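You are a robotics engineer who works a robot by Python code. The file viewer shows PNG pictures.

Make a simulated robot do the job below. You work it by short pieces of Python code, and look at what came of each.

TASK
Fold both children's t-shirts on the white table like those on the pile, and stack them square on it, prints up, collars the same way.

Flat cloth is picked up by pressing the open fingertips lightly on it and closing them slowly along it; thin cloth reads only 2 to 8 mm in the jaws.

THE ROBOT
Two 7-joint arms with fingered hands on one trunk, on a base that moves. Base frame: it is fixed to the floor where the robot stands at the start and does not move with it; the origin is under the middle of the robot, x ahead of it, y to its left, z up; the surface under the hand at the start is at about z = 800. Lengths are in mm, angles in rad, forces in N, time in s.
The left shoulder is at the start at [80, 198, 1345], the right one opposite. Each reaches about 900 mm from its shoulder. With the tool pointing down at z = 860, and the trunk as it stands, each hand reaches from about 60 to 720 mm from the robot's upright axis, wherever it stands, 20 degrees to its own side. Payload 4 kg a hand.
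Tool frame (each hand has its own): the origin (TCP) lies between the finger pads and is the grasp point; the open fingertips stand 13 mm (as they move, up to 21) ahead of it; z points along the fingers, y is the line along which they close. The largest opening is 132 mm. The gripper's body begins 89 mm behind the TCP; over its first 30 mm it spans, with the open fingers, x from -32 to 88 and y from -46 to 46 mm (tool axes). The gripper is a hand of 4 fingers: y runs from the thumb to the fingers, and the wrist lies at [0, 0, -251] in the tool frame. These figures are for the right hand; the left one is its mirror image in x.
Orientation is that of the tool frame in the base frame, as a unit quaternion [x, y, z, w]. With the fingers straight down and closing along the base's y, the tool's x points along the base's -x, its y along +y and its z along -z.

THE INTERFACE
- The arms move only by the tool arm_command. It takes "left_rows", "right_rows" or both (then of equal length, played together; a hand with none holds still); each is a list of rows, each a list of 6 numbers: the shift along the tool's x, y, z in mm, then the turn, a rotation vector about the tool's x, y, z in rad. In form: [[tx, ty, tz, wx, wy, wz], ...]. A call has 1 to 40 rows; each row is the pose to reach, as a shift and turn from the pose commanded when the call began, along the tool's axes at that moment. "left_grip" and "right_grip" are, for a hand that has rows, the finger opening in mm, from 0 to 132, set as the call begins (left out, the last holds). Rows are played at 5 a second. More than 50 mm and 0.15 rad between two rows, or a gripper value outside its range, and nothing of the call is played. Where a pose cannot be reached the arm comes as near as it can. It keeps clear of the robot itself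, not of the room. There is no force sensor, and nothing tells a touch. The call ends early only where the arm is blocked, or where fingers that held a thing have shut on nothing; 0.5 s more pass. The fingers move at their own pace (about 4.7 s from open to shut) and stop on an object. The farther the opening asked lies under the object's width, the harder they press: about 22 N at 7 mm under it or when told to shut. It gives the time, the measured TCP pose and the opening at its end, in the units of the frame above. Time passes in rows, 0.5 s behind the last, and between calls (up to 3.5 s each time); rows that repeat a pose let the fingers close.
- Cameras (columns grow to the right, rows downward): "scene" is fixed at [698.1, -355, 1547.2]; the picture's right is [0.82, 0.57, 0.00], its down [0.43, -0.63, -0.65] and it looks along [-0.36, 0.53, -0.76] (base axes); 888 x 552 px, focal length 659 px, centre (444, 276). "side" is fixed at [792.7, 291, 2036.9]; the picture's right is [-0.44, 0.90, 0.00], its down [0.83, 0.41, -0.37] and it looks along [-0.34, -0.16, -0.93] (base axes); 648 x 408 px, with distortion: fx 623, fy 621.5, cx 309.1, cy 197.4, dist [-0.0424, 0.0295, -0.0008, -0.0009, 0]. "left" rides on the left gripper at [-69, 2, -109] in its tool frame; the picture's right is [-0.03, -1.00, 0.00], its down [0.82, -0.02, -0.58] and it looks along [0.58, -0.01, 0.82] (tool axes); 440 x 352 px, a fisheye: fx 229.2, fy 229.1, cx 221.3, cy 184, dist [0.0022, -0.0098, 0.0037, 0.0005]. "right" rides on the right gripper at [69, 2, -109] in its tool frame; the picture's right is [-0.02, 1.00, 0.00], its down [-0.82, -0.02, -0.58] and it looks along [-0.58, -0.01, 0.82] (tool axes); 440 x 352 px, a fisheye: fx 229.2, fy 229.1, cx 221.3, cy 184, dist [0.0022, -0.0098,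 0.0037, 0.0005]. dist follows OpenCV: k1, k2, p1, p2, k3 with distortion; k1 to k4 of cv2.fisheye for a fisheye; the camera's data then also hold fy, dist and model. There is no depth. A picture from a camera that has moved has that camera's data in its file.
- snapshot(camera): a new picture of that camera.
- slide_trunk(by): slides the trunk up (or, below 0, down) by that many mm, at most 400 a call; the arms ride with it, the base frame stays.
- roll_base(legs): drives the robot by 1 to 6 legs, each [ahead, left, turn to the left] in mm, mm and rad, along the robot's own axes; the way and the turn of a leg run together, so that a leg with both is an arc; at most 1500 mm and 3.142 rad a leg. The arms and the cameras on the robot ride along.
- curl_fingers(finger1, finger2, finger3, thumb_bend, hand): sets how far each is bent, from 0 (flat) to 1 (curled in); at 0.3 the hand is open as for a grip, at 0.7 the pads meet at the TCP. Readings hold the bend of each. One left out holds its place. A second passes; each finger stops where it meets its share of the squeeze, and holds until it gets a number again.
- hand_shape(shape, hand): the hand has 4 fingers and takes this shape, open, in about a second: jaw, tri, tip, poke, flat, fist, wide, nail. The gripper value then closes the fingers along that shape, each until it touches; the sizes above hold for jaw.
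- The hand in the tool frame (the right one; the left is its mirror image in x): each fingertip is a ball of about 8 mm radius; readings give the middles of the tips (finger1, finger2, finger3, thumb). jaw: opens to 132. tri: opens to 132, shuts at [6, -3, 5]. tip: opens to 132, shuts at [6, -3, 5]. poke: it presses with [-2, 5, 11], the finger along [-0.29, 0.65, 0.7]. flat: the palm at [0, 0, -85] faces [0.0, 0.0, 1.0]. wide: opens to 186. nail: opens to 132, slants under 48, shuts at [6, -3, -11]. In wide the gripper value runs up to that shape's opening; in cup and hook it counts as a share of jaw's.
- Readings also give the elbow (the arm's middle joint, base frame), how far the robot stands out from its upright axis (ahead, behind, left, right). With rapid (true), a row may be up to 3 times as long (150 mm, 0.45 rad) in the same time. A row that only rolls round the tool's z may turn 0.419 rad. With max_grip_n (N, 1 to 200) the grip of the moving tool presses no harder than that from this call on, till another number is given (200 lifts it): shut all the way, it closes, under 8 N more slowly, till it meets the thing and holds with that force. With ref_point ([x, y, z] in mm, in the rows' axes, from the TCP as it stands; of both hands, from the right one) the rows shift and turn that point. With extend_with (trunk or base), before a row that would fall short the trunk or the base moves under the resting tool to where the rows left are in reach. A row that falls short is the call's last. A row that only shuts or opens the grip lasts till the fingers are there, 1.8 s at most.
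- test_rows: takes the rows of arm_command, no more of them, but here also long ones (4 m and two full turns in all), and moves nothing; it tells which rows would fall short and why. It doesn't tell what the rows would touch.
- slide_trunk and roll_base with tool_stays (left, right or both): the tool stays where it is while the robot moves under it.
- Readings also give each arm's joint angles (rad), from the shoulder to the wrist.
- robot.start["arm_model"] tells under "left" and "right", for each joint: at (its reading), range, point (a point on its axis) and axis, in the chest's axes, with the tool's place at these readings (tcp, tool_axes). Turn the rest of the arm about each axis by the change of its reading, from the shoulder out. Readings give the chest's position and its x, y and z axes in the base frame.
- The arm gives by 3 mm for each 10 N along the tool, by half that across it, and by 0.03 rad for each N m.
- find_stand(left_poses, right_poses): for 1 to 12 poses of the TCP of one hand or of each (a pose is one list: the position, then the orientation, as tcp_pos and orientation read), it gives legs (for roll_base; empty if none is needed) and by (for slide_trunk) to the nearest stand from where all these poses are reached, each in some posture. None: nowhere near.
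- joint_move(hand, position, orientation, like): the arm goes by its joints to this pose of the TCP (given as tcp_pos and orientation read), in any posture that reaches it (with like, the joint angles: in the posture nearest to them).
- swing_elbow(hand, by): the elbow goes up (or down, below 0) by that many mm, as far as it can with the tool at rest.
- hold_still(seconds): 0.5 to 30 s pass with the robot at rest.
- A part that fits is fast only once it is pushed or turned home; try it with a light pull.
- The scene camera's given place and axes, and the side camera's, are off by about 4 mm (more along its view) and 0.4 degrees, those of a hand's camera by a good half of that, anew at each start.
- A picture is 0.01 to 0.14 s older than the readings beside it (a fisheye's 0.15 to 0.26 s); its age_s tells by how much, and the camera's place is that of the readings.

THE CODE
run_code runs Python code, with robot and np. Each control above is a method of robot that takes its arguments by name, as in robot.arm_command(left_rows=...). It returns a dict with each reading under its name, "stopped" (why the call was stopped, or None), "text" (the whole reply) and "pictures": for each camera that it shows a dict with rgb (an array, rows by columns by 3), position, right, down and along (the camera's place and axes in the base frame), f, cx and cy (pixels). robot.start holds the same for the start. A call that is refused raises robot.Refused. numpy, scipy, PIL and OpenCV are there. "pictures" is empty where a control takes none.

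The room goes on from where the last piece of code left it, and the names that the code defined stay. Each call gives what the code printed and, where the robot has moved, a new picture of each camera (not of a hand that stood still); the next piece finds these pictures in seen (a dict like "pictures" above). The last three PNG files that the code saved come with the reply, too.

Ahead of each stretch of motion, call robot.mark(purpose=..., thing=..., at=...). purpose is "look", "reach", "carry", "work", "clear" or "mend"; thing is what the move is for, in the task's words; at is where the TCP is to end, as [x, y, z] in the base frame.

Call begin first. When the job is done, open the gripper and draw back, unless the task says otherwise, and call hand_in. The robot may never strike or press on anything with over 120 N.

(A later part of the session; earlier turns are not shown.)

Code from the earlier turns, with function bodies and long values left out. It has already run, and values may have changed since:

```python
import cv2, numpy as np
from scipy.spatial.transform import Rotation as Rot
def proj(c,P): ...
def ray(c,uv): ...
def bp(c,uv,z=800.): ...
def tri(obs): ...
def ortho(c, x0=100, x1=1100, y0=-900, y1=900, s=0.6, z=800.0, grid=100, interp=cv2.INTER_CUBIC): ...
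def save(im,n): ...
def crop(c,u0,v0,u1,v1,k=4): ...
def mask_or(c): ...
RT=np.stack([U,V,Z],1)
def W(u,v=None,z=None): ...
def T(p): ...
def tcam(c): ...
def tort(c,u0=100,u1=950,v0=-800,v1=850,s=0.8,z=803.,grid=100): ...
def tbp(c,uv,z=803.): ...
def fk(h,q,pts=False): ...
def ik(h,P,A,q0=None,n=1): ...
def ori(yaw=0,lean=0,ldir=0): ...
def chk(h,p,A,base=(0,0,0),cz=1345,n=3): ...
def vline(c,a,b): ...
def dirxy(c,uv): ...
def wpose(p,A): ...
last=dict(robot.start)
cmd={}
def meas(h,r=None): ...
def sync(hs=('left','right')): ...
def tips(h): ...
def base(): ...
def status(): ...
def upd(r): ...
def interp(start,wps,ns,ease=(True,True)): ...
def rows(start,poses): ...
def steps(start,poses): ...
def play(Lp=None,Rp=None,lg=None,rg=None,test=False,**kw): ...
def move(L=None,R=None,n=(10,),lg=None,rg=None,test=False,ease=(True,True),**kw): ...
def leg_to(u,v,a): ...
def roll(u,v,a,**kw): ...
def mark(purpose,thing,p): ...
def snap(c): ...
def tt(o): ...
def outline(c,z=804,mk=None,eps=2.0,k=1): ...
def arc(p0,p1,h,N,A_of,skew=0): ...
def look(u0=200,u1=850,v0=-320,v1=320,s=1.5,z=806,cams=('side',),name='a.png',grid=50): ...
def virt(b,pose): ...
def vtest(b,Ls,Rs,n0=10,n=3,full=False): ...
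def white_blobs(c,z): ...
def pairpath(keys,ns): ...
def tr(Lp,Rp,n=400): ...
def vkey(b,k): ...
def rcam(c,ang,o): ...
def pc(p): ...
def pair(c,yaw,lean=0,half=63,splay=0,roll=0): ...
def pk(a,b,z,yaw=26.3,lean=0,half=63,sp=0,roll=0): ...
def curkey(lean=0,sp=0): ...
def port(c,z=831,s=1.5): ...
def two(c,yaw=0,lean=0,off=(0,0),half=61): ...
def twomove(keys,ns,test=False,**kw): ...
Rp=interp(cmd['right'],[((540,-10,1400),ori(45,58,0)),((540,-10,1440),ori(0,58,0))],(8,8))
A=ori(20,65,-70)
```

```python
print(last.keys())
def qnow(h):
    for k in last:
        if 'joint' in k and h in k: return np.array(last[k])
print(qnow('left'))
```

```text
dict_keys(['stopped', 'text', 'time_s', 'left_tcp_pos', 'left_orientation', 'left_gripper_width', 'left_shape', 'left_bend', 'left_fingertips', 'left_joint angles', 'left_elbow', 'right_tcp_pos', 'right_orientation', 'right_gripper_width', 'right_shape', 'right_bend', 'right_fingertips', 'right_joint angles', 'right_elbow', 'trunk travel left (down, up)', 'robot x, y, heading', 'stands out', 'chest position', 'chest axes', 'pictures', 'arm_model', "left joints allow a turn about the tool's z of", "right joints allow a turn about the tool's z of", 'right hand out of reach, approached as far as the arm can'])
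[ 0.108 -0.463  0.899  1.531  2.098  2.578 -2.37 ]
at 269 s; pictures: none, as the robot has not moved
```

```python
def ikb(h,p,A,q0=None,b=None,cz=None,n=1):
    b=base() if b is None else b; cz=last['chest position'][2] if cz is None else cz
    Rb=Rot.from_euler('z',b[2]).as_matrix()
    q0=qnow(h) if q0 is None else q0
    return ik(h,Rb.T@(np.array(p,float)-[b[0],b[1],cz]),Rb.T@A,q0=q0,n=n)
def track(h,ps,q0=None,**kw):
    q=qnow(h) if q0 is None else q0; out=[]
    for p,A in ps:
        e,q=ikb(h,p,A,q,**kw); out.append((e,q))
    return out
print(ikb('left',*cmd['left']))
for P in((480,30,1100),(560,30,1100),(480,-80,1100),(480,130,1100)):
  print(P)
  for lean in(30,45,60,75,90):
    s=''
    for d in(-100,-80,-60,-40,-20,0,20):
        A=ori(-70,0); A=ori(90+d-90,lean,d)
        o=track('left',interp(cmd['left'],[(P,A)],(5,)))
        e,q=o[-1]; s+=' d%4d e%3.0f q5 %.1f q6 %.1f|'%(d,e,q[4],q[5])
    print(lean,s)
```

```text
(np.float64(1.0034685097068747e-05), array([ 0.11688185, -0.45470797,  0.89575234,  1.52197529,  2.0999866 ,
        2.57494582, -2.373451  ]))
(480, 30, 1100)
30  d-100 e  0 q5 2.5 q6 2.8| d -80 e  0 q5 2.6 q6 2.6| d -60 e  0 q5 2.5 q6 2.4| d -40 e  0 q5 2.3 q6 2.4| d -20 e  0 q5 2.1 q6 2.4| d   0 e  0 q5 1.7 q6 2.5| d  20 e  0 q5 1.4 q6 2.7|
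45  d-100 e  0 q5 2.9 q6 2.7| d -80 e 14 q5 2.9 q6 2.5| d -60 e  6 q5 2.9 q6 2.2| d -40 e  0 q5 2.7 q6 1.8| d -20 e  0 q5 2.3 q6 1.9| d   0 e  0 q5 1.8 q6 2.1| d  20 e  0 q5 1.4 q6 2.4|
60  d-100 e 42 q5 2.9 q6 2.9| d -80 e 63 q5 2.9 q6 2.6| d -60 e 51 q5 2.9 q6 1.9| d -40 e 10 q5 2.9 q6 1.4| d -20 e  0 q5 2.3 q6 1.4| d   0 e  0 q5 1.8 q6 1.7| d  20 e  0 q5 1.4 q6 2.1|
75  d-100 e 91 q5 2.9 q6 2.9| d -80 e112 q5 2.9 q6 2.8| d -60 e 86 q5 2.9 q6 1.0| d -40 e 25 q5 2.9 q6 0.7| d -20 e  0 q5 2.2 q6 0.9| d   0 e  0 q5 1.6 q6 1.5| d  20 e  0 q5 1.2 q6 1.9|
90  d-100 e133 q5 2.9 q6 2.9| d -80 e159 q5 2.9 q6 2.9| d -60 e  0 q5 1.8 q6 -1.1| d -40 e 23 q5 2.9 q6 0.1| d -20 e  0 q5 1.6 q6 0.6| d   0 e  0 q5 1.3 q6 1.3| d  20 e  0 q5 1.0 q6 1.8|
(560, 30, 1100)
30  d-100 e  0 q5 2.6 q6 2.6| d -80 e  0 q5 2.7 q6 2.5| d -60 e  0 q5 2.6 q6 2.3| d -40 e  0 q5 2.5 q6 2.2| d -20 e  0 q5 2.2 q6 2.3| d   0 e  0 q5 2.0 q6 2.3| d  20 e  0 q5 1.7 q6 2.5|
45  d-100 e 10 q5 2.9 q6 2.7| d -80 e 22 q5 2.9 q6 2.5| d -60 e 14 q5 2.9 q6 2.1| d -40 e  0 q5 2.8 q6 1.8| d -20 e  0 q5 2.4 q6 1.8| d   0 e  0 q5 2.0 q6 1.9| d  20 e  0 q5 1.7 q6 2.2|
60  d-100 e 50 q5 2.9 q6 2.8| d -80 e 72 q5 2.9 q6 2.5| d -60 e 59 q5 2.9 q6 2.0| d -40 e 21 q5 2.9 q6 1.5| d -20 e  0 q5 2.5 q6 1.3| d   0 e  0 q5 2.0 q6 1.6| d  20 e  0 q5 1.6 q6 1.9|
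75  d-100 e 91 q5 2.9 q6 2.9| d -80 e121 q5 2.9 q6 2.7| d -60 e 99 q5 2.9 q6 1.4| d -40 e 41 q5 2.9 q6 0.8| d -20 e  0 q5 2.5 q6 0.8| d   0 e  0 q5 1.8 q6 1.2| d  20 e  0 q5 1.4 q6 1.7|
90  d-100 e132 q5 2.9 q6 2.9| d -80 e166 q5 2.9 q6 2.9| d -60 e  0 q5 1.8 q6 -1.1| d -40 e 41 q5 2.9 q6 0.1| d -20 e  0 q5 2.0 q6 0.4| d   0 e  0 q5 1.4 q6 1.0| d  20 e  0 q5 1.1 q6 1.6|
(480, -80, 1100)
30  d-100 e  0 q5 2.7 q6 2.5| d -80 e  0 q5 2.7 q6 2.4| d -60 e  0 q5 2.5 q6 2.3| d -40 e  0 q5 2.3 q6 2.2| d -20 e  0 q5 2.0 q6 2.3| d   0 e  0 q5 1.7 q6 2.5| d  20 e  0 q5 1.5 q6 2.7|
45  d-100 e 21 q5 2.9 q6 2.5| d -80 e 18 q5 2.9 q6 2.2| d -60 e  0 q5 2.9 q6 1.8| d -40 e  0 q5 2.5 q6 1.8| d -20 e  0 q5 2.1 q6 1.9| d   0 e  0 q5 1.7 q6 2.1| d  20 e  0 q5 1.4 q6 2.4|
60  d-100 e 70 q5 2.9 q6 2.6| d -80 e 65 q5 2.9 q6 2.1| d -60 e 32 q5 2.9 q6 1.6| d -40 e  0 q5 2.7 q6 1.3| d -20 e  0 q5 2.1 q6 1.5| d   0 e  0 q5 1.7 q6 1.8| d  20 e  0 q5 1.3 q6 2.2|
75  d-100 e115 q5 2.9 q6 2.9| d -80 e110 q5 2.9 q6 1.8| d -60 e 56 q5 2.9 q6 0.9| d -40 e  0 q5 2.8 q6 0.8| d -20 e  0 q5 1.9 q6 1.1| d   0 e  0 q5 1.5 q6 1.6| d  20 e  0 q5 1.1 q6 2.0|
90  d-100 e159 q5 2.9 q6 2.9| d -80 e  0 q5 1.8 q6 -1.3| d -60 e 56 q5 2.9 q6 0.0| d -40 e  0 q5 2.4 q6 0.2| d -20 e  0 q5 1.5 q6 0.9| d   0 e  0 q5 1.2 q6 1.5| d  20 e  0 q5 0.9 q6 2.0|
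(480, 130, 1100)
30  d-100 e  0 q5 2.4 q6 2.9| d -80 e  0 q5 2.5 q6 2.8| d -60 e  0 q5 2.5 q6 2.6| d -40 e  0 q5 2.4 q6 2.5| d -20 e  0 q5 2.2 q6 2.4| d   0 e  0 q5 1.9 q6 2.5| d  20 e  0 q5 1.5 q6 2.7|
45  d-100 e  0 q5 2.7 q6 2.9| d -80 e  0 q5 2.9 q6 2.7| d -60 e 10 q5 2.9 q6 2.4| d -40 e  0 q5 2.9 q6 2.0| d -20 e  0 q5 2.5 q6 1.8| d   0 e  0 q5 2.1 q6 2.0| d  20 e  0 q5 1.6 q6 2.3|
60  d-100 e 25 q5 2.9 q6 2.9| d -80 e 44 q5 2.9 q6 2.9| d -60 e 60 q5 2.9 q6 2.5| d -40 e 39 q5 2.9 q6 1.7| d -20 e  0 q5 2.7 q6 1.3| d   0 e  0 q5 2.0 q6 1.5| d  20 e  0 q5 1.5 q6 2.0|
75  d-100 e 63 q5 2.9 q6 2.9| d -80 e 94 q5 2.9 q6 2.9| d -60 e110 q5 2.9 q6 2.5| d -40 e 61 q5 2.9 q6 0.7| d -20 e  1 q5 2.9 q6 0.6| d   0 e  0 q5 1.8 q6 1.2| d  20 e  0 q5 1.3 q6 1.8|
90  d-100 e107 q5 2.9 q6 2.9| d -80 e145 q5 2.9 q6 2.9| d -60 e159 q5 2.9 q6 2.9| d -40 e  0 q5 1.8 q6 -0.9| d -20 e  0 q5 2.3 q6 0.1| d   0 e  0 q5 1.4 q6 1.0| d  20 e  0 q5 1.1 q6 1.7|
at 269 s; pictures: none, as the robot has not moved
```

```python
Rp=interp(cmd['right'],[((540,-35,1400),ori(45,58,0)),((540,-60,1440),ori(0,58,0))],(8,8))
A=ori(15,40,-70)
Lp=interp(cmd['left'],[((425,130,1150),A)],(16,))
print(steps(cmd['left'],Lp),steps(cmd['right'],Rp)); t_=tr(Lp,Rp); print(t_)
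if 'short' not in t_:
    mark('mend','orange t-shirt, free hem corner',(425,130,1150))
    play(Lp,Rp,lg=40); status()
```

```text
(np.float64(22.316701176307813), 0.1472365665469857) (np.float64(9.904390055229182), 0.12454843631667864)
every row is in reach
t 275.6 stopped None base [ 2.5722e+01  7.8082e+01 -6.0000e-03] chest z 1425.6
left [ 423.1  129.3 1150.4] err [-1.9 -0.7  0.4] 0.004 grip 39.9 tipz [1134.2 1156.5 1159.9 1136.3] q [ 0.02 -0.54  1.02  1.9   2.77  2.65 -0.42]
right [ 538.9  -60.4 1440.7] err [-1.1 -0.4  0.7] 0.007 grip 0.0 tipz [1432.3 1429.5 1441.5 1440.3] q [-0.27 -0.09  1.55  1.58  1.73  2.71 -1.13]
at 276 s; pictures: scene, right, left, side
```

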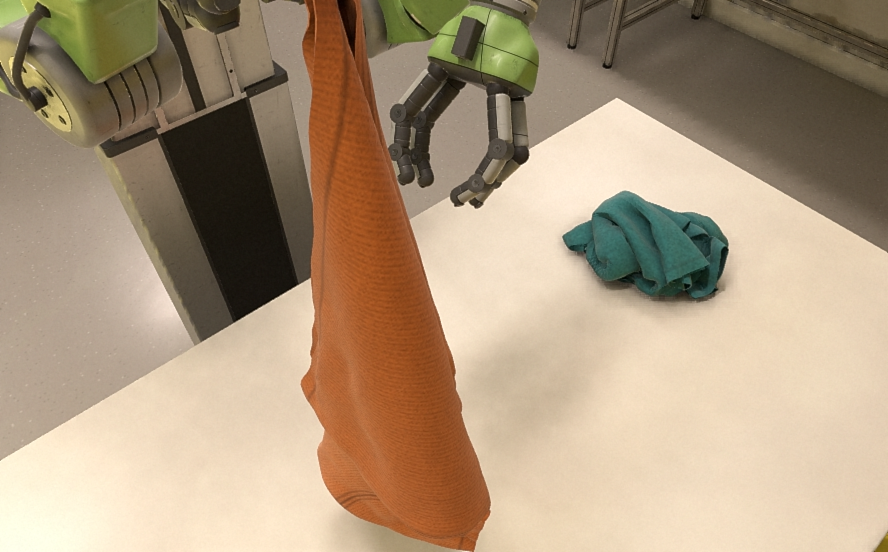

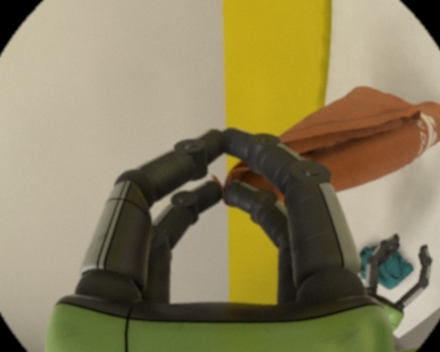

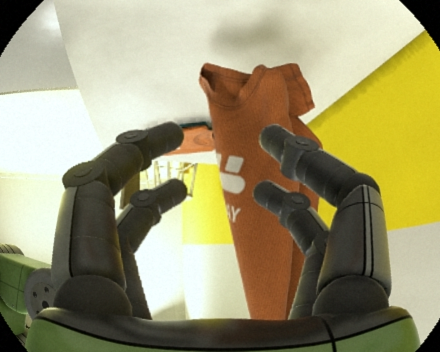

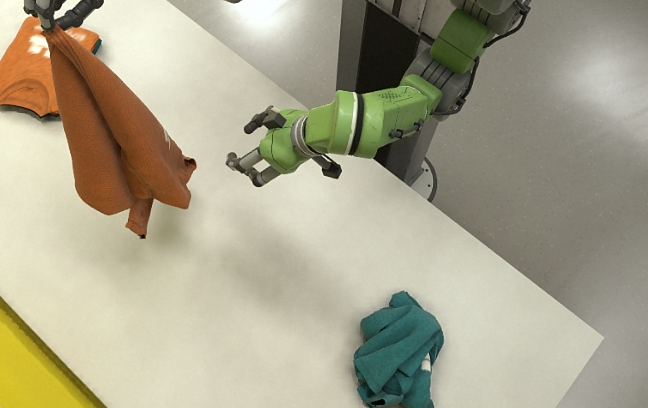

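```python
S={c:snap(c) for c in('scene','side','left','right')}
save(np.hstack([crop(S['scene'],260,0,540,552,2),cv2.resize(crop(S['side'],20,0,220,260,4),(849,1104))]),'a.png')
save(crop(S['left'],150,40,370,340,4)[::-1,::-1].copy(),'b.png')
save(crop(S['right'],200,60,440,220,4),'c.png')
```

```text
at 278 s; pictures: a.png, b.png, c.png
```

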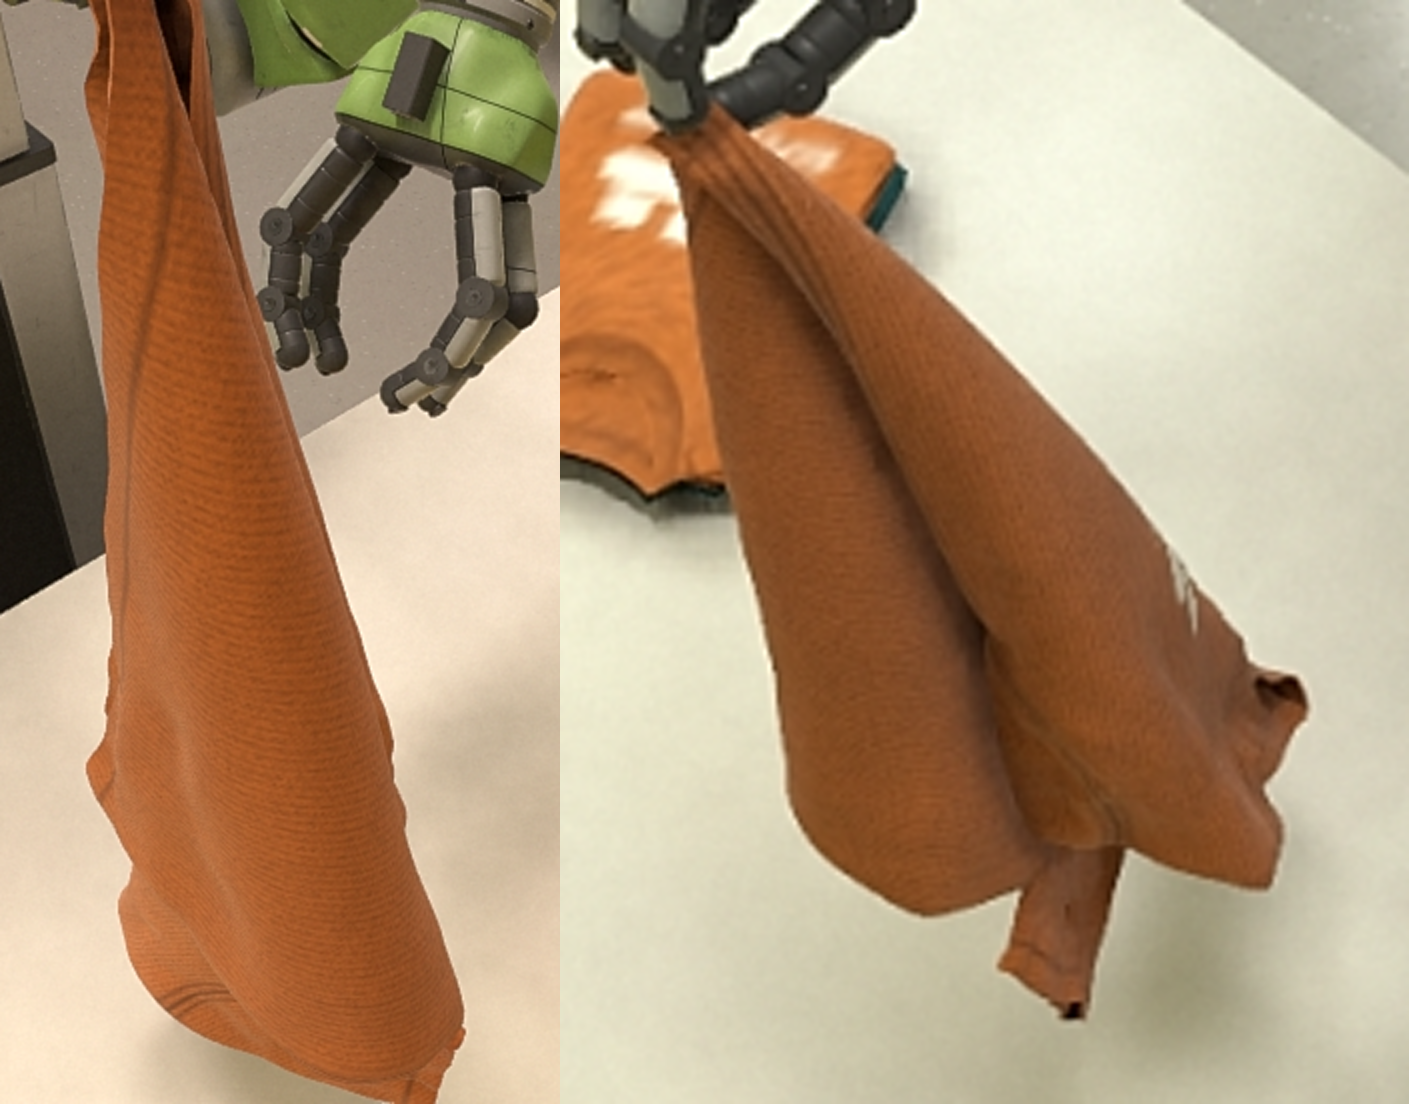

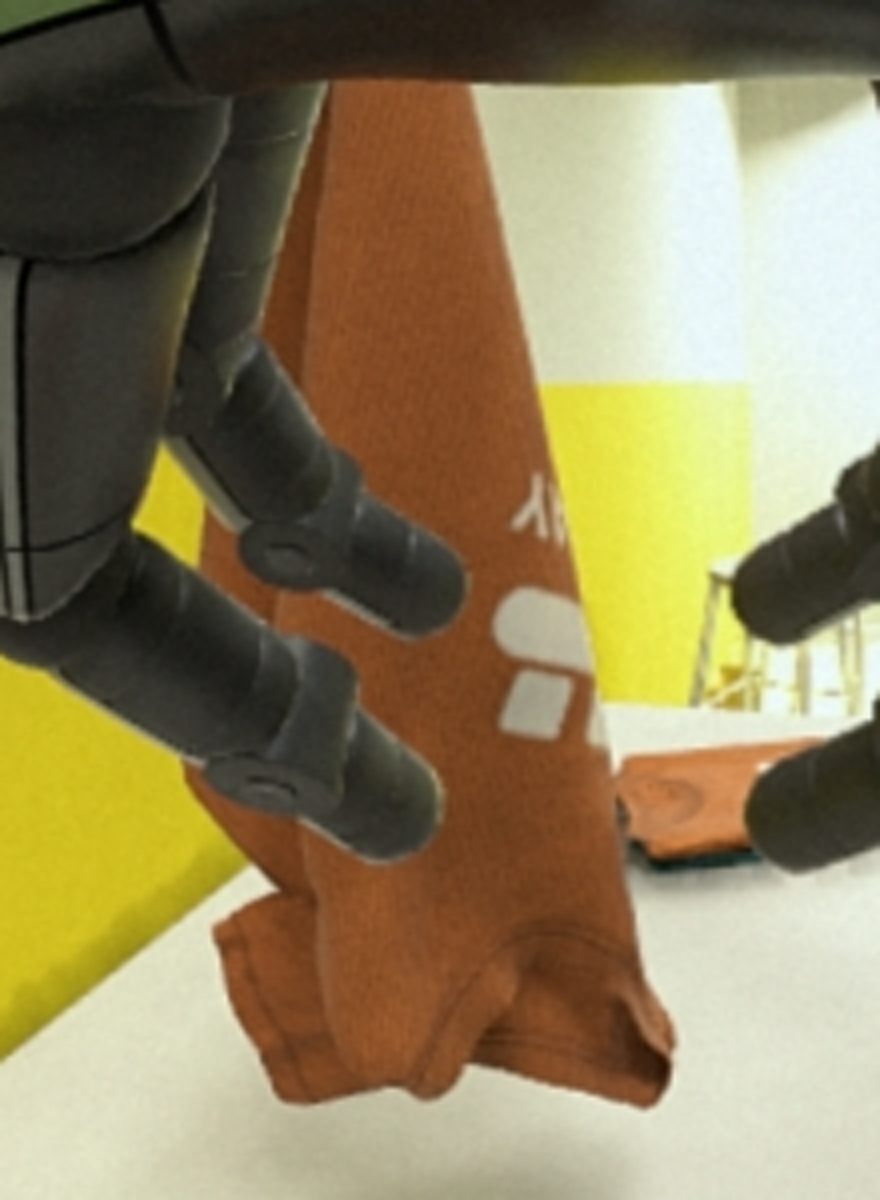

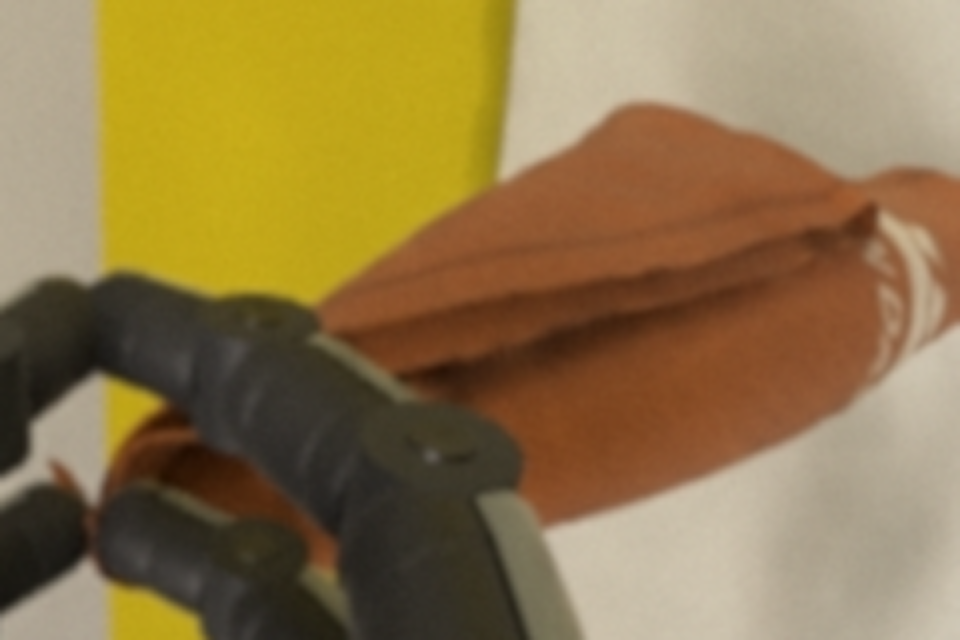

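```python
print(tt([(S['scene'],(303.5,383)),(S['right'],(419,111))]))
# collar tip etc
def lp(x,y): return (370-x/4,340-y/4)
print('collar tip',tt([(S['left'],lp(665,1090)),(S['side'],(20+(1300-560)/4.245,700/4.245))]))
print('other tip',tt([(S['left'],lp(430,1095)),(S['side'],(20+(1272-560)/4.245,885/4.245))]))
for z in(1000,1050,1100,1150):
    print(z,'roll edge from left cam ray', tbp(S['right'],(200+870/4,60+385/4),z).round())
```

```text
(array([ 507.9,  -77.2, 1127.4]), [array([-0.2,  0.2]), array([-0.1,  0.2])])
collar tip (array([447.9, -27.9, 917. ]), [array([-0.2,  0.1]), array([0. , 0.1])])
other tip (array([523.5,  36.1, 948.3]), [array([ 2.5, -2.2]), array([-0.6, -2.6])])
1000 roll edge from left cam ray [[ 503.   29. 1000.]]
1050 roll edge from left cam ray [[ 498.   13. 1050.]]
1100 roll edge from left cam ray [[ 492.   -3. 1100.]]
1150 roll edge from left cam ray [[ 486.  -19. 1150.]]
at 278 s; pictures: none, as the robot has not moved
```

```python
C=np.array([508,-77,1127.]); A=ori(100,78,10)
G=C+30*A[:,0]+10*A[:,2]; pre=G-85*A[:,2]
print(A.round(2),G,pre)
Lp=interp(cmd['left'],[((395,10,1168),ori(60,58,-30)),(pre,A)],(9,9))
print(steps(cmd['left'],Lp))
r=robot.test_rows(left_rows=rows(cmd['left'],Lp+[(G,A)])); print(r['text'])
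o=track('left',Lp+[(G,A)]); print(o[-1], fk('left',o[-1][1],True)[2].round())
```

```text
[[ 0.2   0.17  0.96]
 [ 0.04 -0.98  0.17]
 [ 0.98 -0.   -0.21]] [ 523.77546476  -74.21835993 1154.26531111] [ 441.89604079  -88.65591154 1171.93780483]
(np.float64(17.23239174082855), 0.11259114754547)
left hand would fall short: row 13, 14, 15, 16, 17, 18, 19 (row 13: the arm would meet the other arm; short by 17.0 mm and 0.122 rad; the last pose is in reach with the trunk moved by -600.0 mm; with extend_with the robot looks for a place from which the rows are in reach)
left fingertips at the last pose, as now bent (base frame): [[484.0, -235.0, 1136.0], [491.0, -236.0, 1171.0], [496.0, -180.0, 1171.0], [489.0, -180.0, 1136.0]]
(np.float64(0.00031407497918432684), array([-1.14365658,  0.24926677,  0.11543151,  1.61231762,  1.3361494 ,
        1.72249591,  2.16157218])) [[  79.  198.  100.]
 [  79.  198.    0.]
 [  96.  160. -163.]
 [ 135.   75. -306.]
 [ 178.  -20. -301.]
 [ 257. -193. -219.]
 [ 325. -181. -234.]]
at 280 s; pictures: scene, side
```

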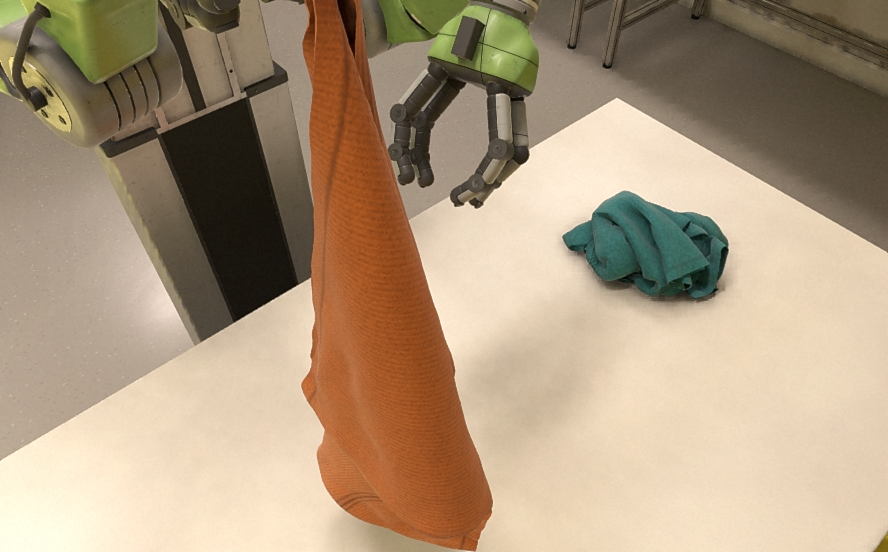

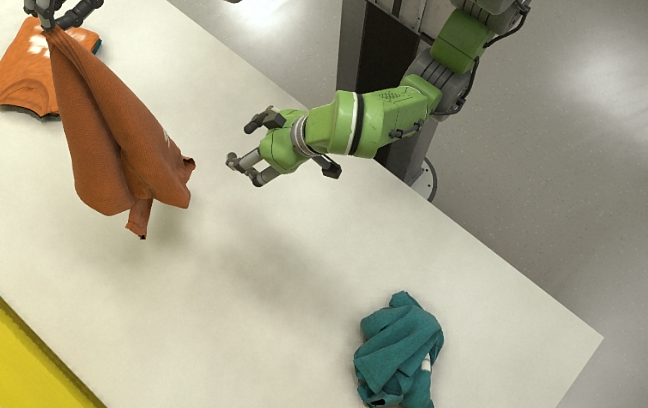

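```python
print(T(last['right_elbow']).round(),T(last['left_elbow']).round())
def cand(Ru,Rv,Rz,dr,dl,lean=78,N=18):
    Rz_=Rot.from_euler('z',dr,degrees=True).as_matrix()
    Rt=np.array([Ru,Rv,Rz]); Cn=Rt+Rz_@(C-cmd['right'][0])
    A=ori(90+dl,lean,dl); G=Cn+30*A[:,0]+10*A[:,2]; pre=G-95*A[:,2]
    Rp=interp(cmd['right'],[(Rt,ori(dr,58,dr))],(N,))
    Lp=interp(cmd['left'],[(pre,A)],(N,))
    return Lp,Rp,G,A
for a in((620,0,1440,0,10),(620,40,1440,0,10),(620,40,1440,-15,-5),(620,0,1440,-20,-10),(660,0,1440,-20,-10),(600,-30,1440,-25,-15),(600,-60,1440,-25,-15)):
    Lp,Rp,G,A=cand(*a)
    print(a,G.round(),tr(Lp+[(G,A)],Rp+[Rp[-1]],200))
```

```text
[ 256.  -78. 1274.] [ 130.  277. 1149.]
(620, 0, 1440, 0, 10) [ 604.  -14. 1154.] left hand would fall short: row 13, 14 (row 13: the arm would meet the other arm; short by 13.0 mm and 0.105 rad | right hand would fall short: row 13 (row 13: the arm would meet the other arm; short 
(620, 40, 1440, 0, 10) [ 604.   26. 1154.] left hand would fall short: row 13, 14 (row 13: the arm would meet the other arm; short by 7.0 mm and 0.07 rad | right hand would fall short: row 13, 14 (row 13: the arm would meet the other arm; shor
(620, 40, 1440, -15, -5) [ 601.   30. 1154.] left hand would fall short: row 6, 7, 8, 15, 16 (row 6: joint 4, 5 at its end (1 is at the shoulder); short by 4.0 mm and 0.052 rad | right hand would fall short: row 16 (row 16: the arm would meet th
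(620, 0, 1440, -20, -10) [ 600.   -8. 1154.] left hand would fall short: row 6, 7, 8, 16 (row 6: joint 4, 5 at its end (1 is at the shoulder); short by 5.0 mm and 0.052 rad | right hand would fall short: row 16 (row 16: the arm would meet the ot
(660, 0, 1440, -20, -10) [ 640.   -8. 1154.] left hand would fall short: row 6, 7, 8, 9, 15, 16 (row 6: joint 4, 5 at its end (1 is at the shoulder); short by 6.0 mm and 0.052 rad | right hand would fall short: row 16 (row 16: the arm would meet
(600, -30, 1440, -25, -15) [ 579.  -36. 1154.] left hand would fall short: row 6, 7, 8, 9 (row 6: joint 4, 5 at its end (1 is at the shoulder); short by 5.0 mm and 0.052 rad
(600, -60, 1440, -25, -15) [ 579.  -66. 1154.] left hand would fall short: row 6, 7 (row 6: joint 4, 5 at its end (1 is at the shoulder); short by 6.0 mm and 0.052 rad
at 282 s; pictures: scene, side
```

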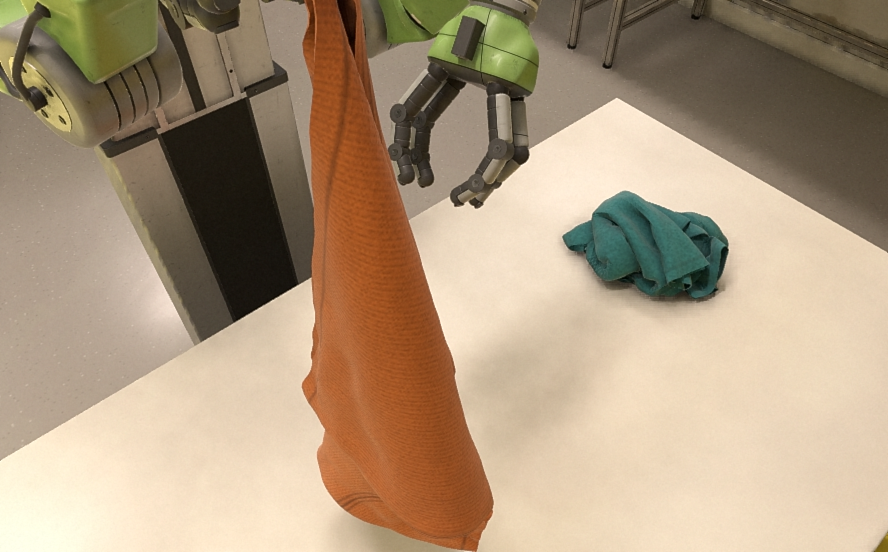

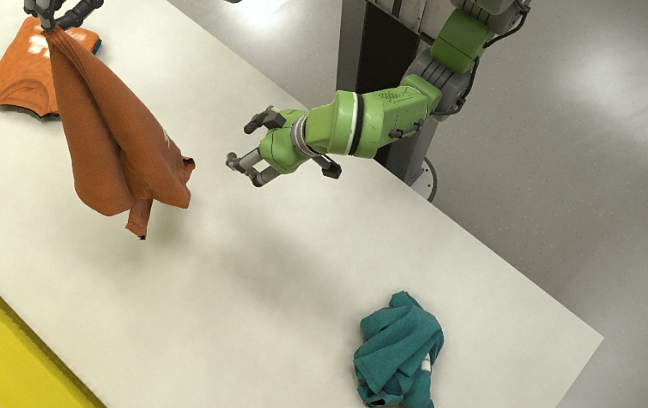

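```python
Lp,Rp,G,A=cand(600,-70,1440,-27,-15,75)
pre=Lp[-1][0]
Lp=interp(cmd['left'],[((440,40,1165),ori(50,52,-35)),(pre,A)],(8,10))
t_=tr(Lp+[(G,A)],Rp+[Rp[-1]]); print(t_,pre,G,steps(cmd['left'],Lp))
if 'short' not in t_:
    mark('mend','orange t-shirt, free hem corner',pre)
    play(Lp,Rp,lg=34); status()
```

```text
every row is in reach [ 491.96387307  -51.37903386 1177.97739362] [ 580.60007975  -75.12903386 1153.38958434] (np.float64(14.165571006190575), 0.10127186351817857)
STOPPED stopped in row 14 (left hand): the arm was blocked (arm near the other arm); the commanded pose is now the measured one
resync left [-33.9  47.6  -5.8]
time_s: 287.4
left_tcp_pos: [441.6, -121.9, 1172.2]
left_orientation: [0.797, -0.314, 0.49, 0.161]
left_gripper_width: 33.3
left_shape: jaw
left_bend: [0.6, 0.6, 0.6, 0.6]
left_fingertips: [[-18.1, 24.7, 5.0], [18.2, 24.8, 4.9], [17.7, -25.4, 5.1], [-17.0, -24.9, 4.8]]
left_joint angles: [-0.899, -0.374, 0.483, 2.22, 2.253, 1.571, 1.395]
left_elbow: [171.0, 246.0, 1106.0]
right_tcp_pos: [545.2, -2
resync right [-17.6   2.4   1.6]
time_s: 287.4
left_tcp_pos: [441.6, -121.9, 1172.2]
left_orientation: [0.797, -0.314, 0.49, 0.161]
left_gripper_width: 33.3
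left_shape: jaw
left_bend: [0.6, 0.6, 0.6, 0.6]
left_fingertips: [[-18.1, 24.7, 5.0], [18.2, 24.8, 4.9], [17.7, -25.4, 5.1], [-17.0, -24.9, 4.8]]
left_joint angles: [-0.899, -0.374, 0.483, 2.22, 2.253, 1.571, 1.395]
left_elbow: [171.0, 246.0, 1106.0]
right_tcp_pos: [545.2, -2
t 287.4 stopped stopped in row 14 (left hand): the arm was blocked (arm near the other arm); the commanded pose is now the measured one base [ 2.5722e+01  7.8082e+01 -6.0000e-03] chest z 1425.6
left [ 458.1   -3.8 1172.2] err [0. 0. 0.] 0.0 grip 33.3 tipz [1152.6 1184.7 1186.7 1156.2] q [-0.9  -0.37  0.48  2.22  2.25  1.57  1.4 ]
right [ 582.4  -67.6 1441.6] err [0. 0. 0.] 0.0 grip 0.0 tipz [1433.2 1430.4 1442.4 1441.3] q [-0.43  0.14  1.38  1.39  1.44  2.53 -0.83]
at 287 s; pictures: scene, right, left, side
```

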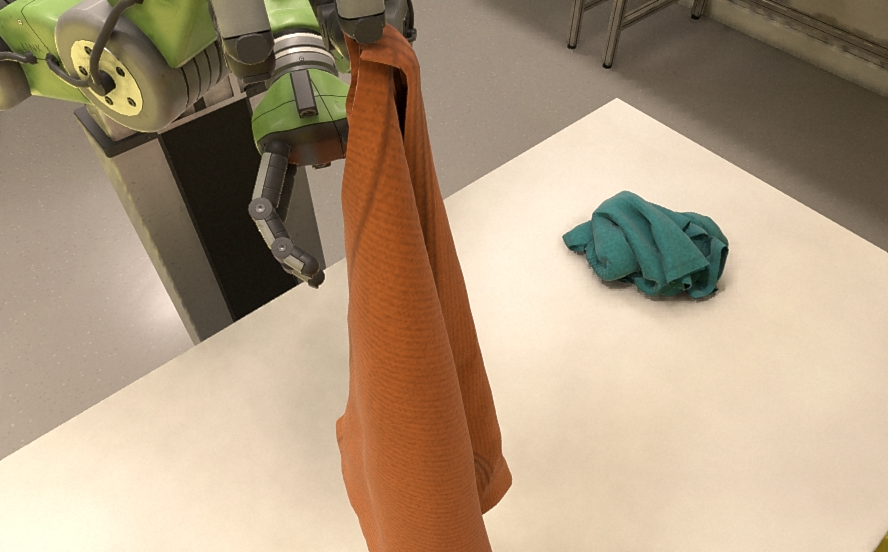

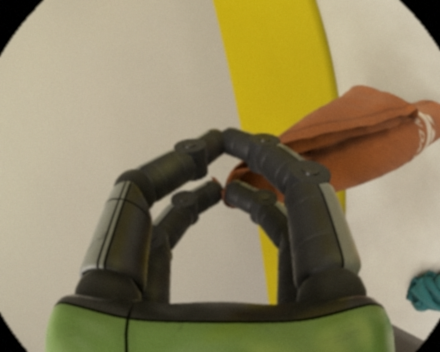

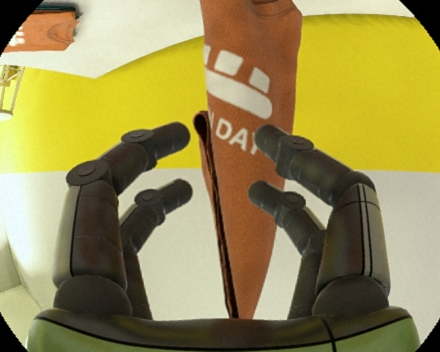

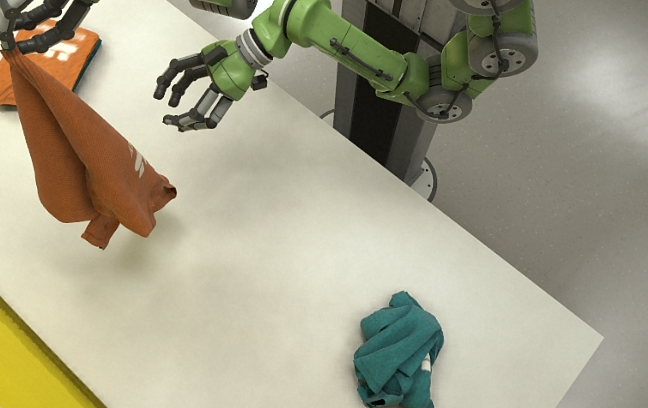

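```python
S={c:snap(c) for c in('scene','side','left','right')}
save(crop(S['left'],150,60,300,330,5),'b.png')
save(crop(S['right'],320,70,440,180,7),'c.png')
save(crop(S['scene'],290,350,420,500,6),'a.png')
print(T(last['right_elbow']).round(),T(last['left_elbow']).round())
for h in('left','right'):
    print(h,(fk(h,qnow(h),True)[2]+[25.7,78,1425.6]).round())
```

```text
[ 282.  -40. 1286.] [ 102.  282. 1106.]
left [[ 105.  276. 1526.]
 [ 105.  276. 1426.]
 [  67.  324. 1269.]
 [ 100.  281. 1107.]
 [ 160.  206. 1148.]
 [ 254.   88. 1290.]
 [ 310.   63. 1257.]]
right [[ 105. -120. 1526.]
 [ 105. -120. 1426.]
 [ 126. -110. 1260.]
 [ 280.  -40. 1286.]
 [ 333.  -16. 1373.]
 [ 378.    5. 1574.]
 [ 434.  -16. 1537.]]
at 290 s; pictures: b.png, c.png, a.png
```

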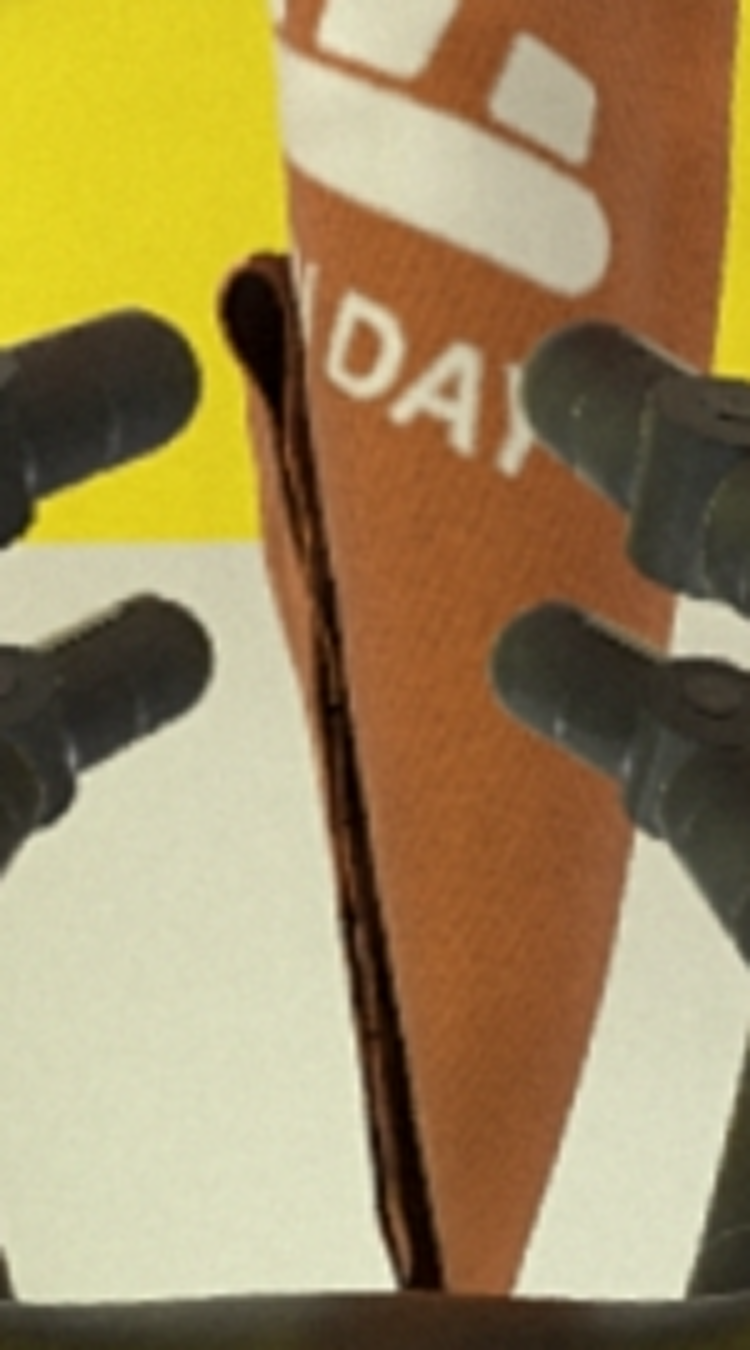

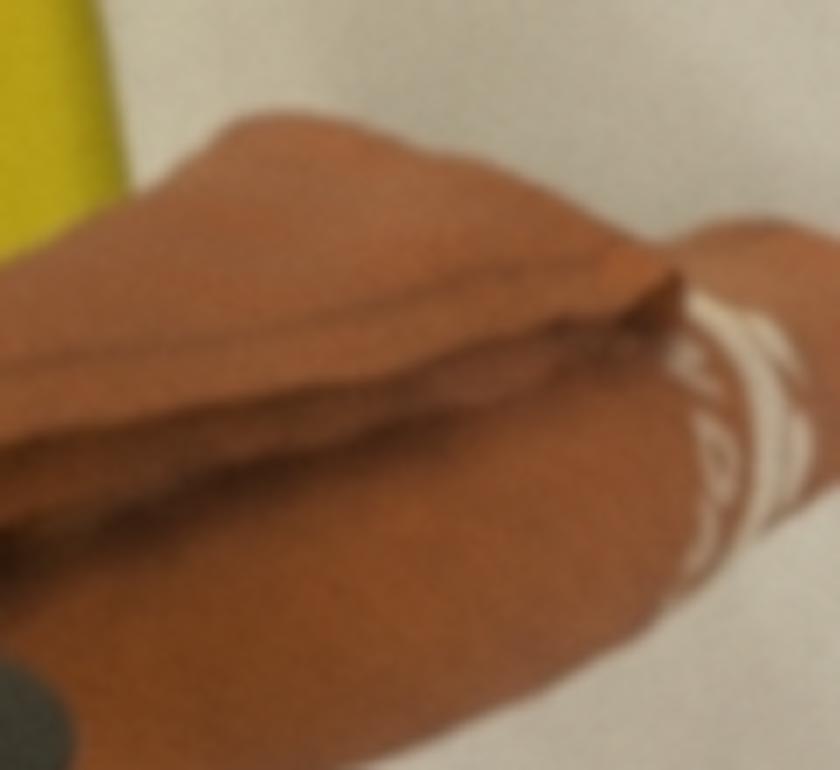

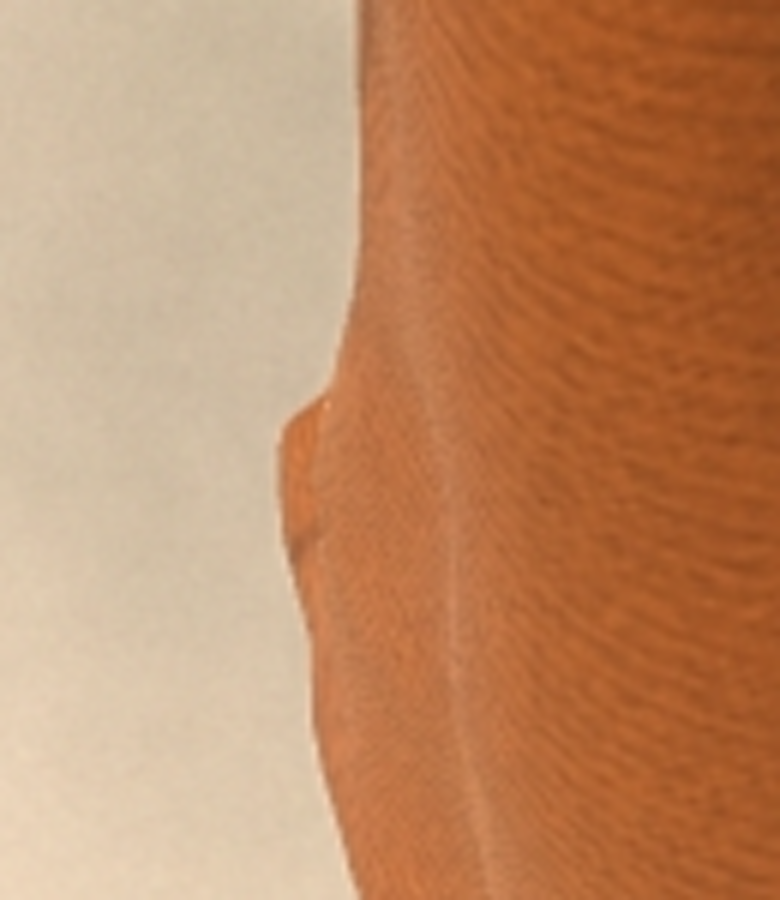

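```python
L_=lambda x,y:(S['left'],(150+x/5-.4,60+y/5-.4)); R_=lambda x,y:(S['right'],(320+x/7-.4,70+y/7-.4)); Sc=lambda x,y:(S['scene'],(290+x/6-.4,350+y/6-.4))
print('corner',tt([L_(225,290),R_(675,268),Sc(282,440)]))
print('D',tt([L_(365,345),R_(718,455)]))
print('N',tt([L_(303,305),R_(695,362)]))
print('A',tt([L_(440,400),R_(700,555)]))
print(cmd['left'][1].round(2))
for z in(1140,1160,1180,1200):
    pass
def cpos(c): return T(c['position'])
print(cpos(S['left']),cpos(S['right']))
# hem edge: intersect left rays with plane of the right-cam edge
def trayd(c,uv): return RT.T@ray(c,uv)[0]
n=np.cross(trayd(*R_(620,310)),trayd(*R_(0,440))); o=cpos(S['right'])
for uv in((255,390),(290,500),(320,700),(345,920)):
    d=trayd(*L_(*uv)); o2=cpos(S['left']); t=n@(o-o2)/(n@d); print(uv,(o2+t*d).round())
```

```text
corner (array([ 550.8,  -77.6, 1121.9]), [array([1.7, 2.2]), array([2.3, 0.2]), array([0.7, 4.7])])
D (array([ 542.9,  -41.8, 1135.5]), [array([1.3, 0.3]), array([ 0.4, -0.7])])
N (array([ 550. ,  -59.2, 1125. ]), [array([1. , 0.2]), array([ 0.3, -0.6])])
A (array([ 543.9,  -25. , 1147.6]), [array([3.3, 0.9]), array([ 0.9, -2. ])])
[[ 0.4  -0.44  0.8 ]
 [-0.25 -0.9  -0.37]
 [ 0.88 -0.05 -0.47]]
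[ 341.19580253   51.38476752 1161.1       ] [ 472.94174464 -102.01385287 1497.5       ]
(255, 390) [ 551.  -73. 1142.]
(290, 500) [ 562.  -71. 1165.]
(320, 700) [ 572.  -71. 1212.]
(345, 920) [ 582.  -71. 1271.]
at 290 s; pictures: none, as the robot has not moved
```

```python
Rt=np.array([570,-60,1250.]); AR=ori(-25,55,-25)
A=ori(70,72,-20); G=np.array([550,-75,962.]); pre=G-115*A[:,2]
Rp=interp(cmd['right'],[(Rt,AR)],(12,)); Lp=interp(cmd['left'],[(pre,A)],(12,))
print(pre,tr(Lp+[(G,A)],Rp+[Rp[-1]]))
for h,ps in(('left',Lp+[(G,A)]),('right',Rp)):
    o=track(h,ps); print(h,o[-1][0],o[-1][1].round(2),(fk(h,o[-1][1],True)[2]+[25.7,78,1425.6]).round()[3:])
```

```text
[447.22440911 -37.59274411 997.53695435] every row is in reach
left 0.0004135958251060694 [-0.88  0.02 -0.    1.5   1.9   0.68  2.56] [[ 133.  242. 1091.]
 [ 194.  168. 1050.]
 [ 326.    9. 1040.]
 [ 389.  -14. 1018.]]
right 3.3508963014160716e-05 [-0.49 -0.15  0.9   1.8   1.63  2.21 -0.31] [[ 206.  -66. 1162.]
 [ 281.  -26. 1222.]
 [ 384.   29. 1394.]
 [ 436.    5. 1354.]]
at 293 s; pictures: scene, side
```

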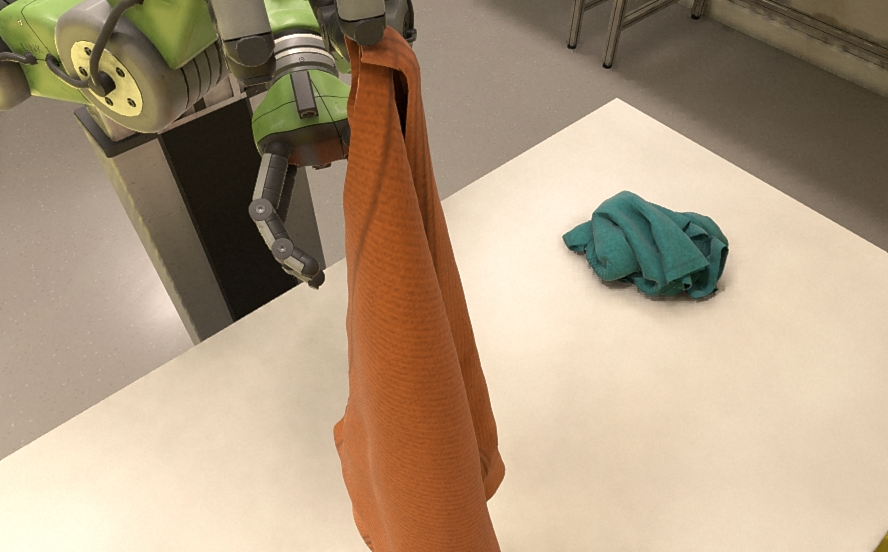

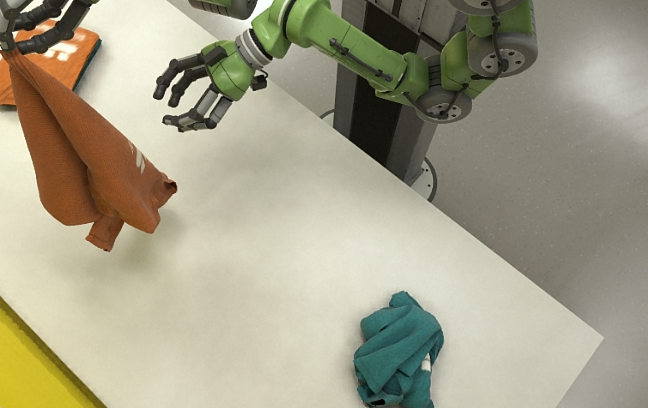

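```python
Rt=np.array([600,-75,1255.]); AR=ori(-22,55,-22)
A=ori(65,66,-25); pre=np.array([455,-10,1010.])
Rp=interp(cmd['right'],[(Rt,AR)],(11,)); Lp=interp(cmd['left'],[(pre,A)],(11,))
t_=tr(Lp,Rp); print(t_)
if 'short' not in t_:
    mark('mend','orange t-shirt, let the hem corner hang free',(570,-205,1255))
    r=play(Lp,Rp); status()
    if not r['stopped']:
        roll(-5,-50,0); status()
```

```text
every row is in reach
t 297.3 stopped None base [ 2.5722e+01  7.8082e+01 -6.0000e-03] chest z 1425.7
left [ 455.5   -9.8 1009.4] err [ 0.5  0.2 -0.6] 0.004 grip 33.3 tipz [ 990.8 1023.9 1023.6  992. ] q [-0.93 -0.39  0.12  2.    2.22  0.88  2.09]
right [ 601.2  -75.  1254.6] err [ 1.2  0.  -0.4] 0.006 grip 0.0 tipz [1246.  1243.6 1255.1 1253.7] q [-0.38 -0.09  0.86  1.79  1.8   2.13 -0.34]
t 299.2 stopped None base [-4.9860e+00 -4.7599e+01  6.0000e-03] chest z 1425.6
left [ 425.4 -139.2 1009.1] err [0. 0. 0.] 0.0 grip 33.3 tipz [ 990.4 1023.6 1023.3  991.8] q [-0.93 -0.38  0.12  1.99  2.22  0.88  2.09]
right [ 571.3 -203.7 1254.8] err [0. 0. 0.] 0.0 grip 0.0 tipz [1246.1 1243.8 1255.3 1253.9] q [-0.38 -0.09  0.86  1.79  1.8   2.13 -0.34]
at 299 s; pictures: scene, right, left, side
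```

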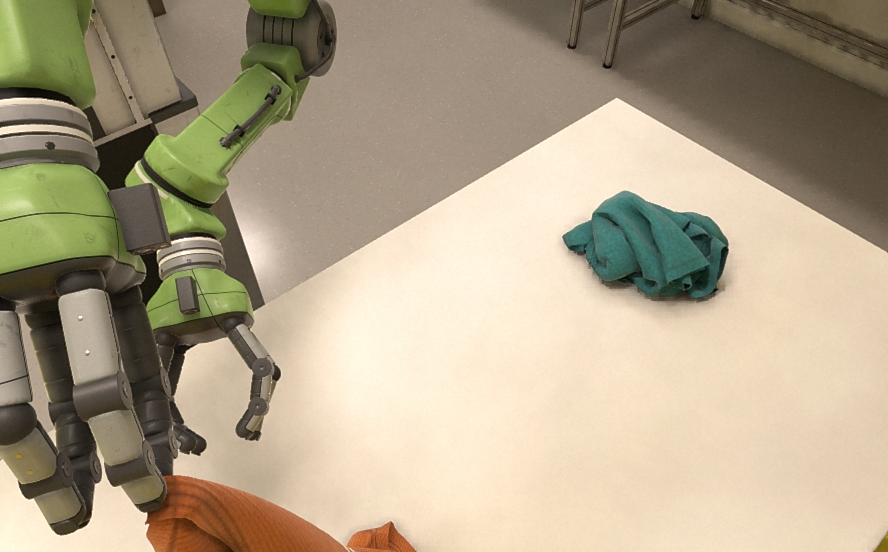

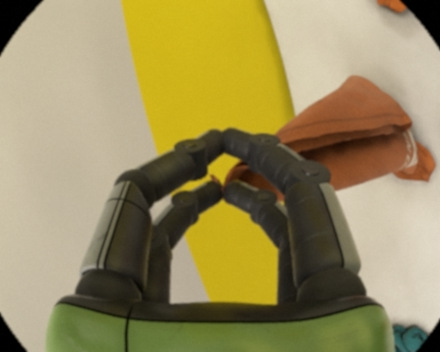

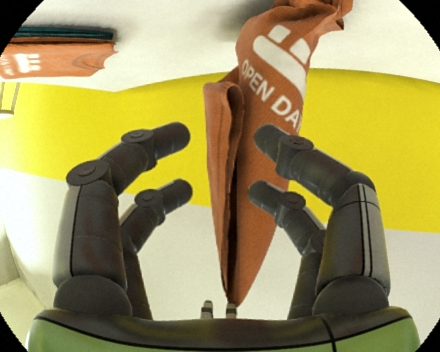

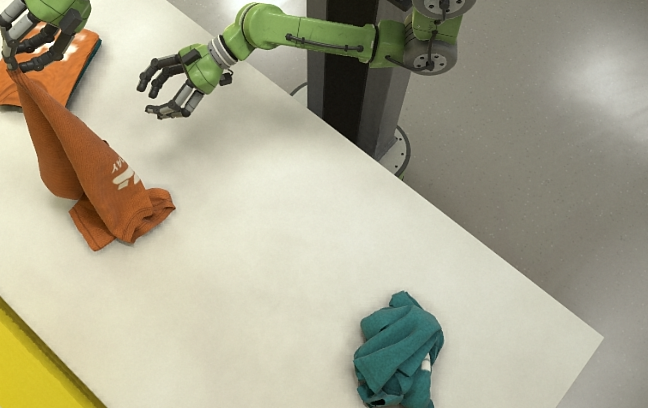

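```python
S={c:snap(c) for c in('scene','side','left','right')}
save(crop(S['left'],170,30,320,310,5),'b.png')
save(crop(S['right'],320,70,440,190,7),'c.png')
save(crop(S['side'],0,70,190,260,5),'a.png')
```

```text
at 302 s; pictures: b.png, c.png, a.png
```

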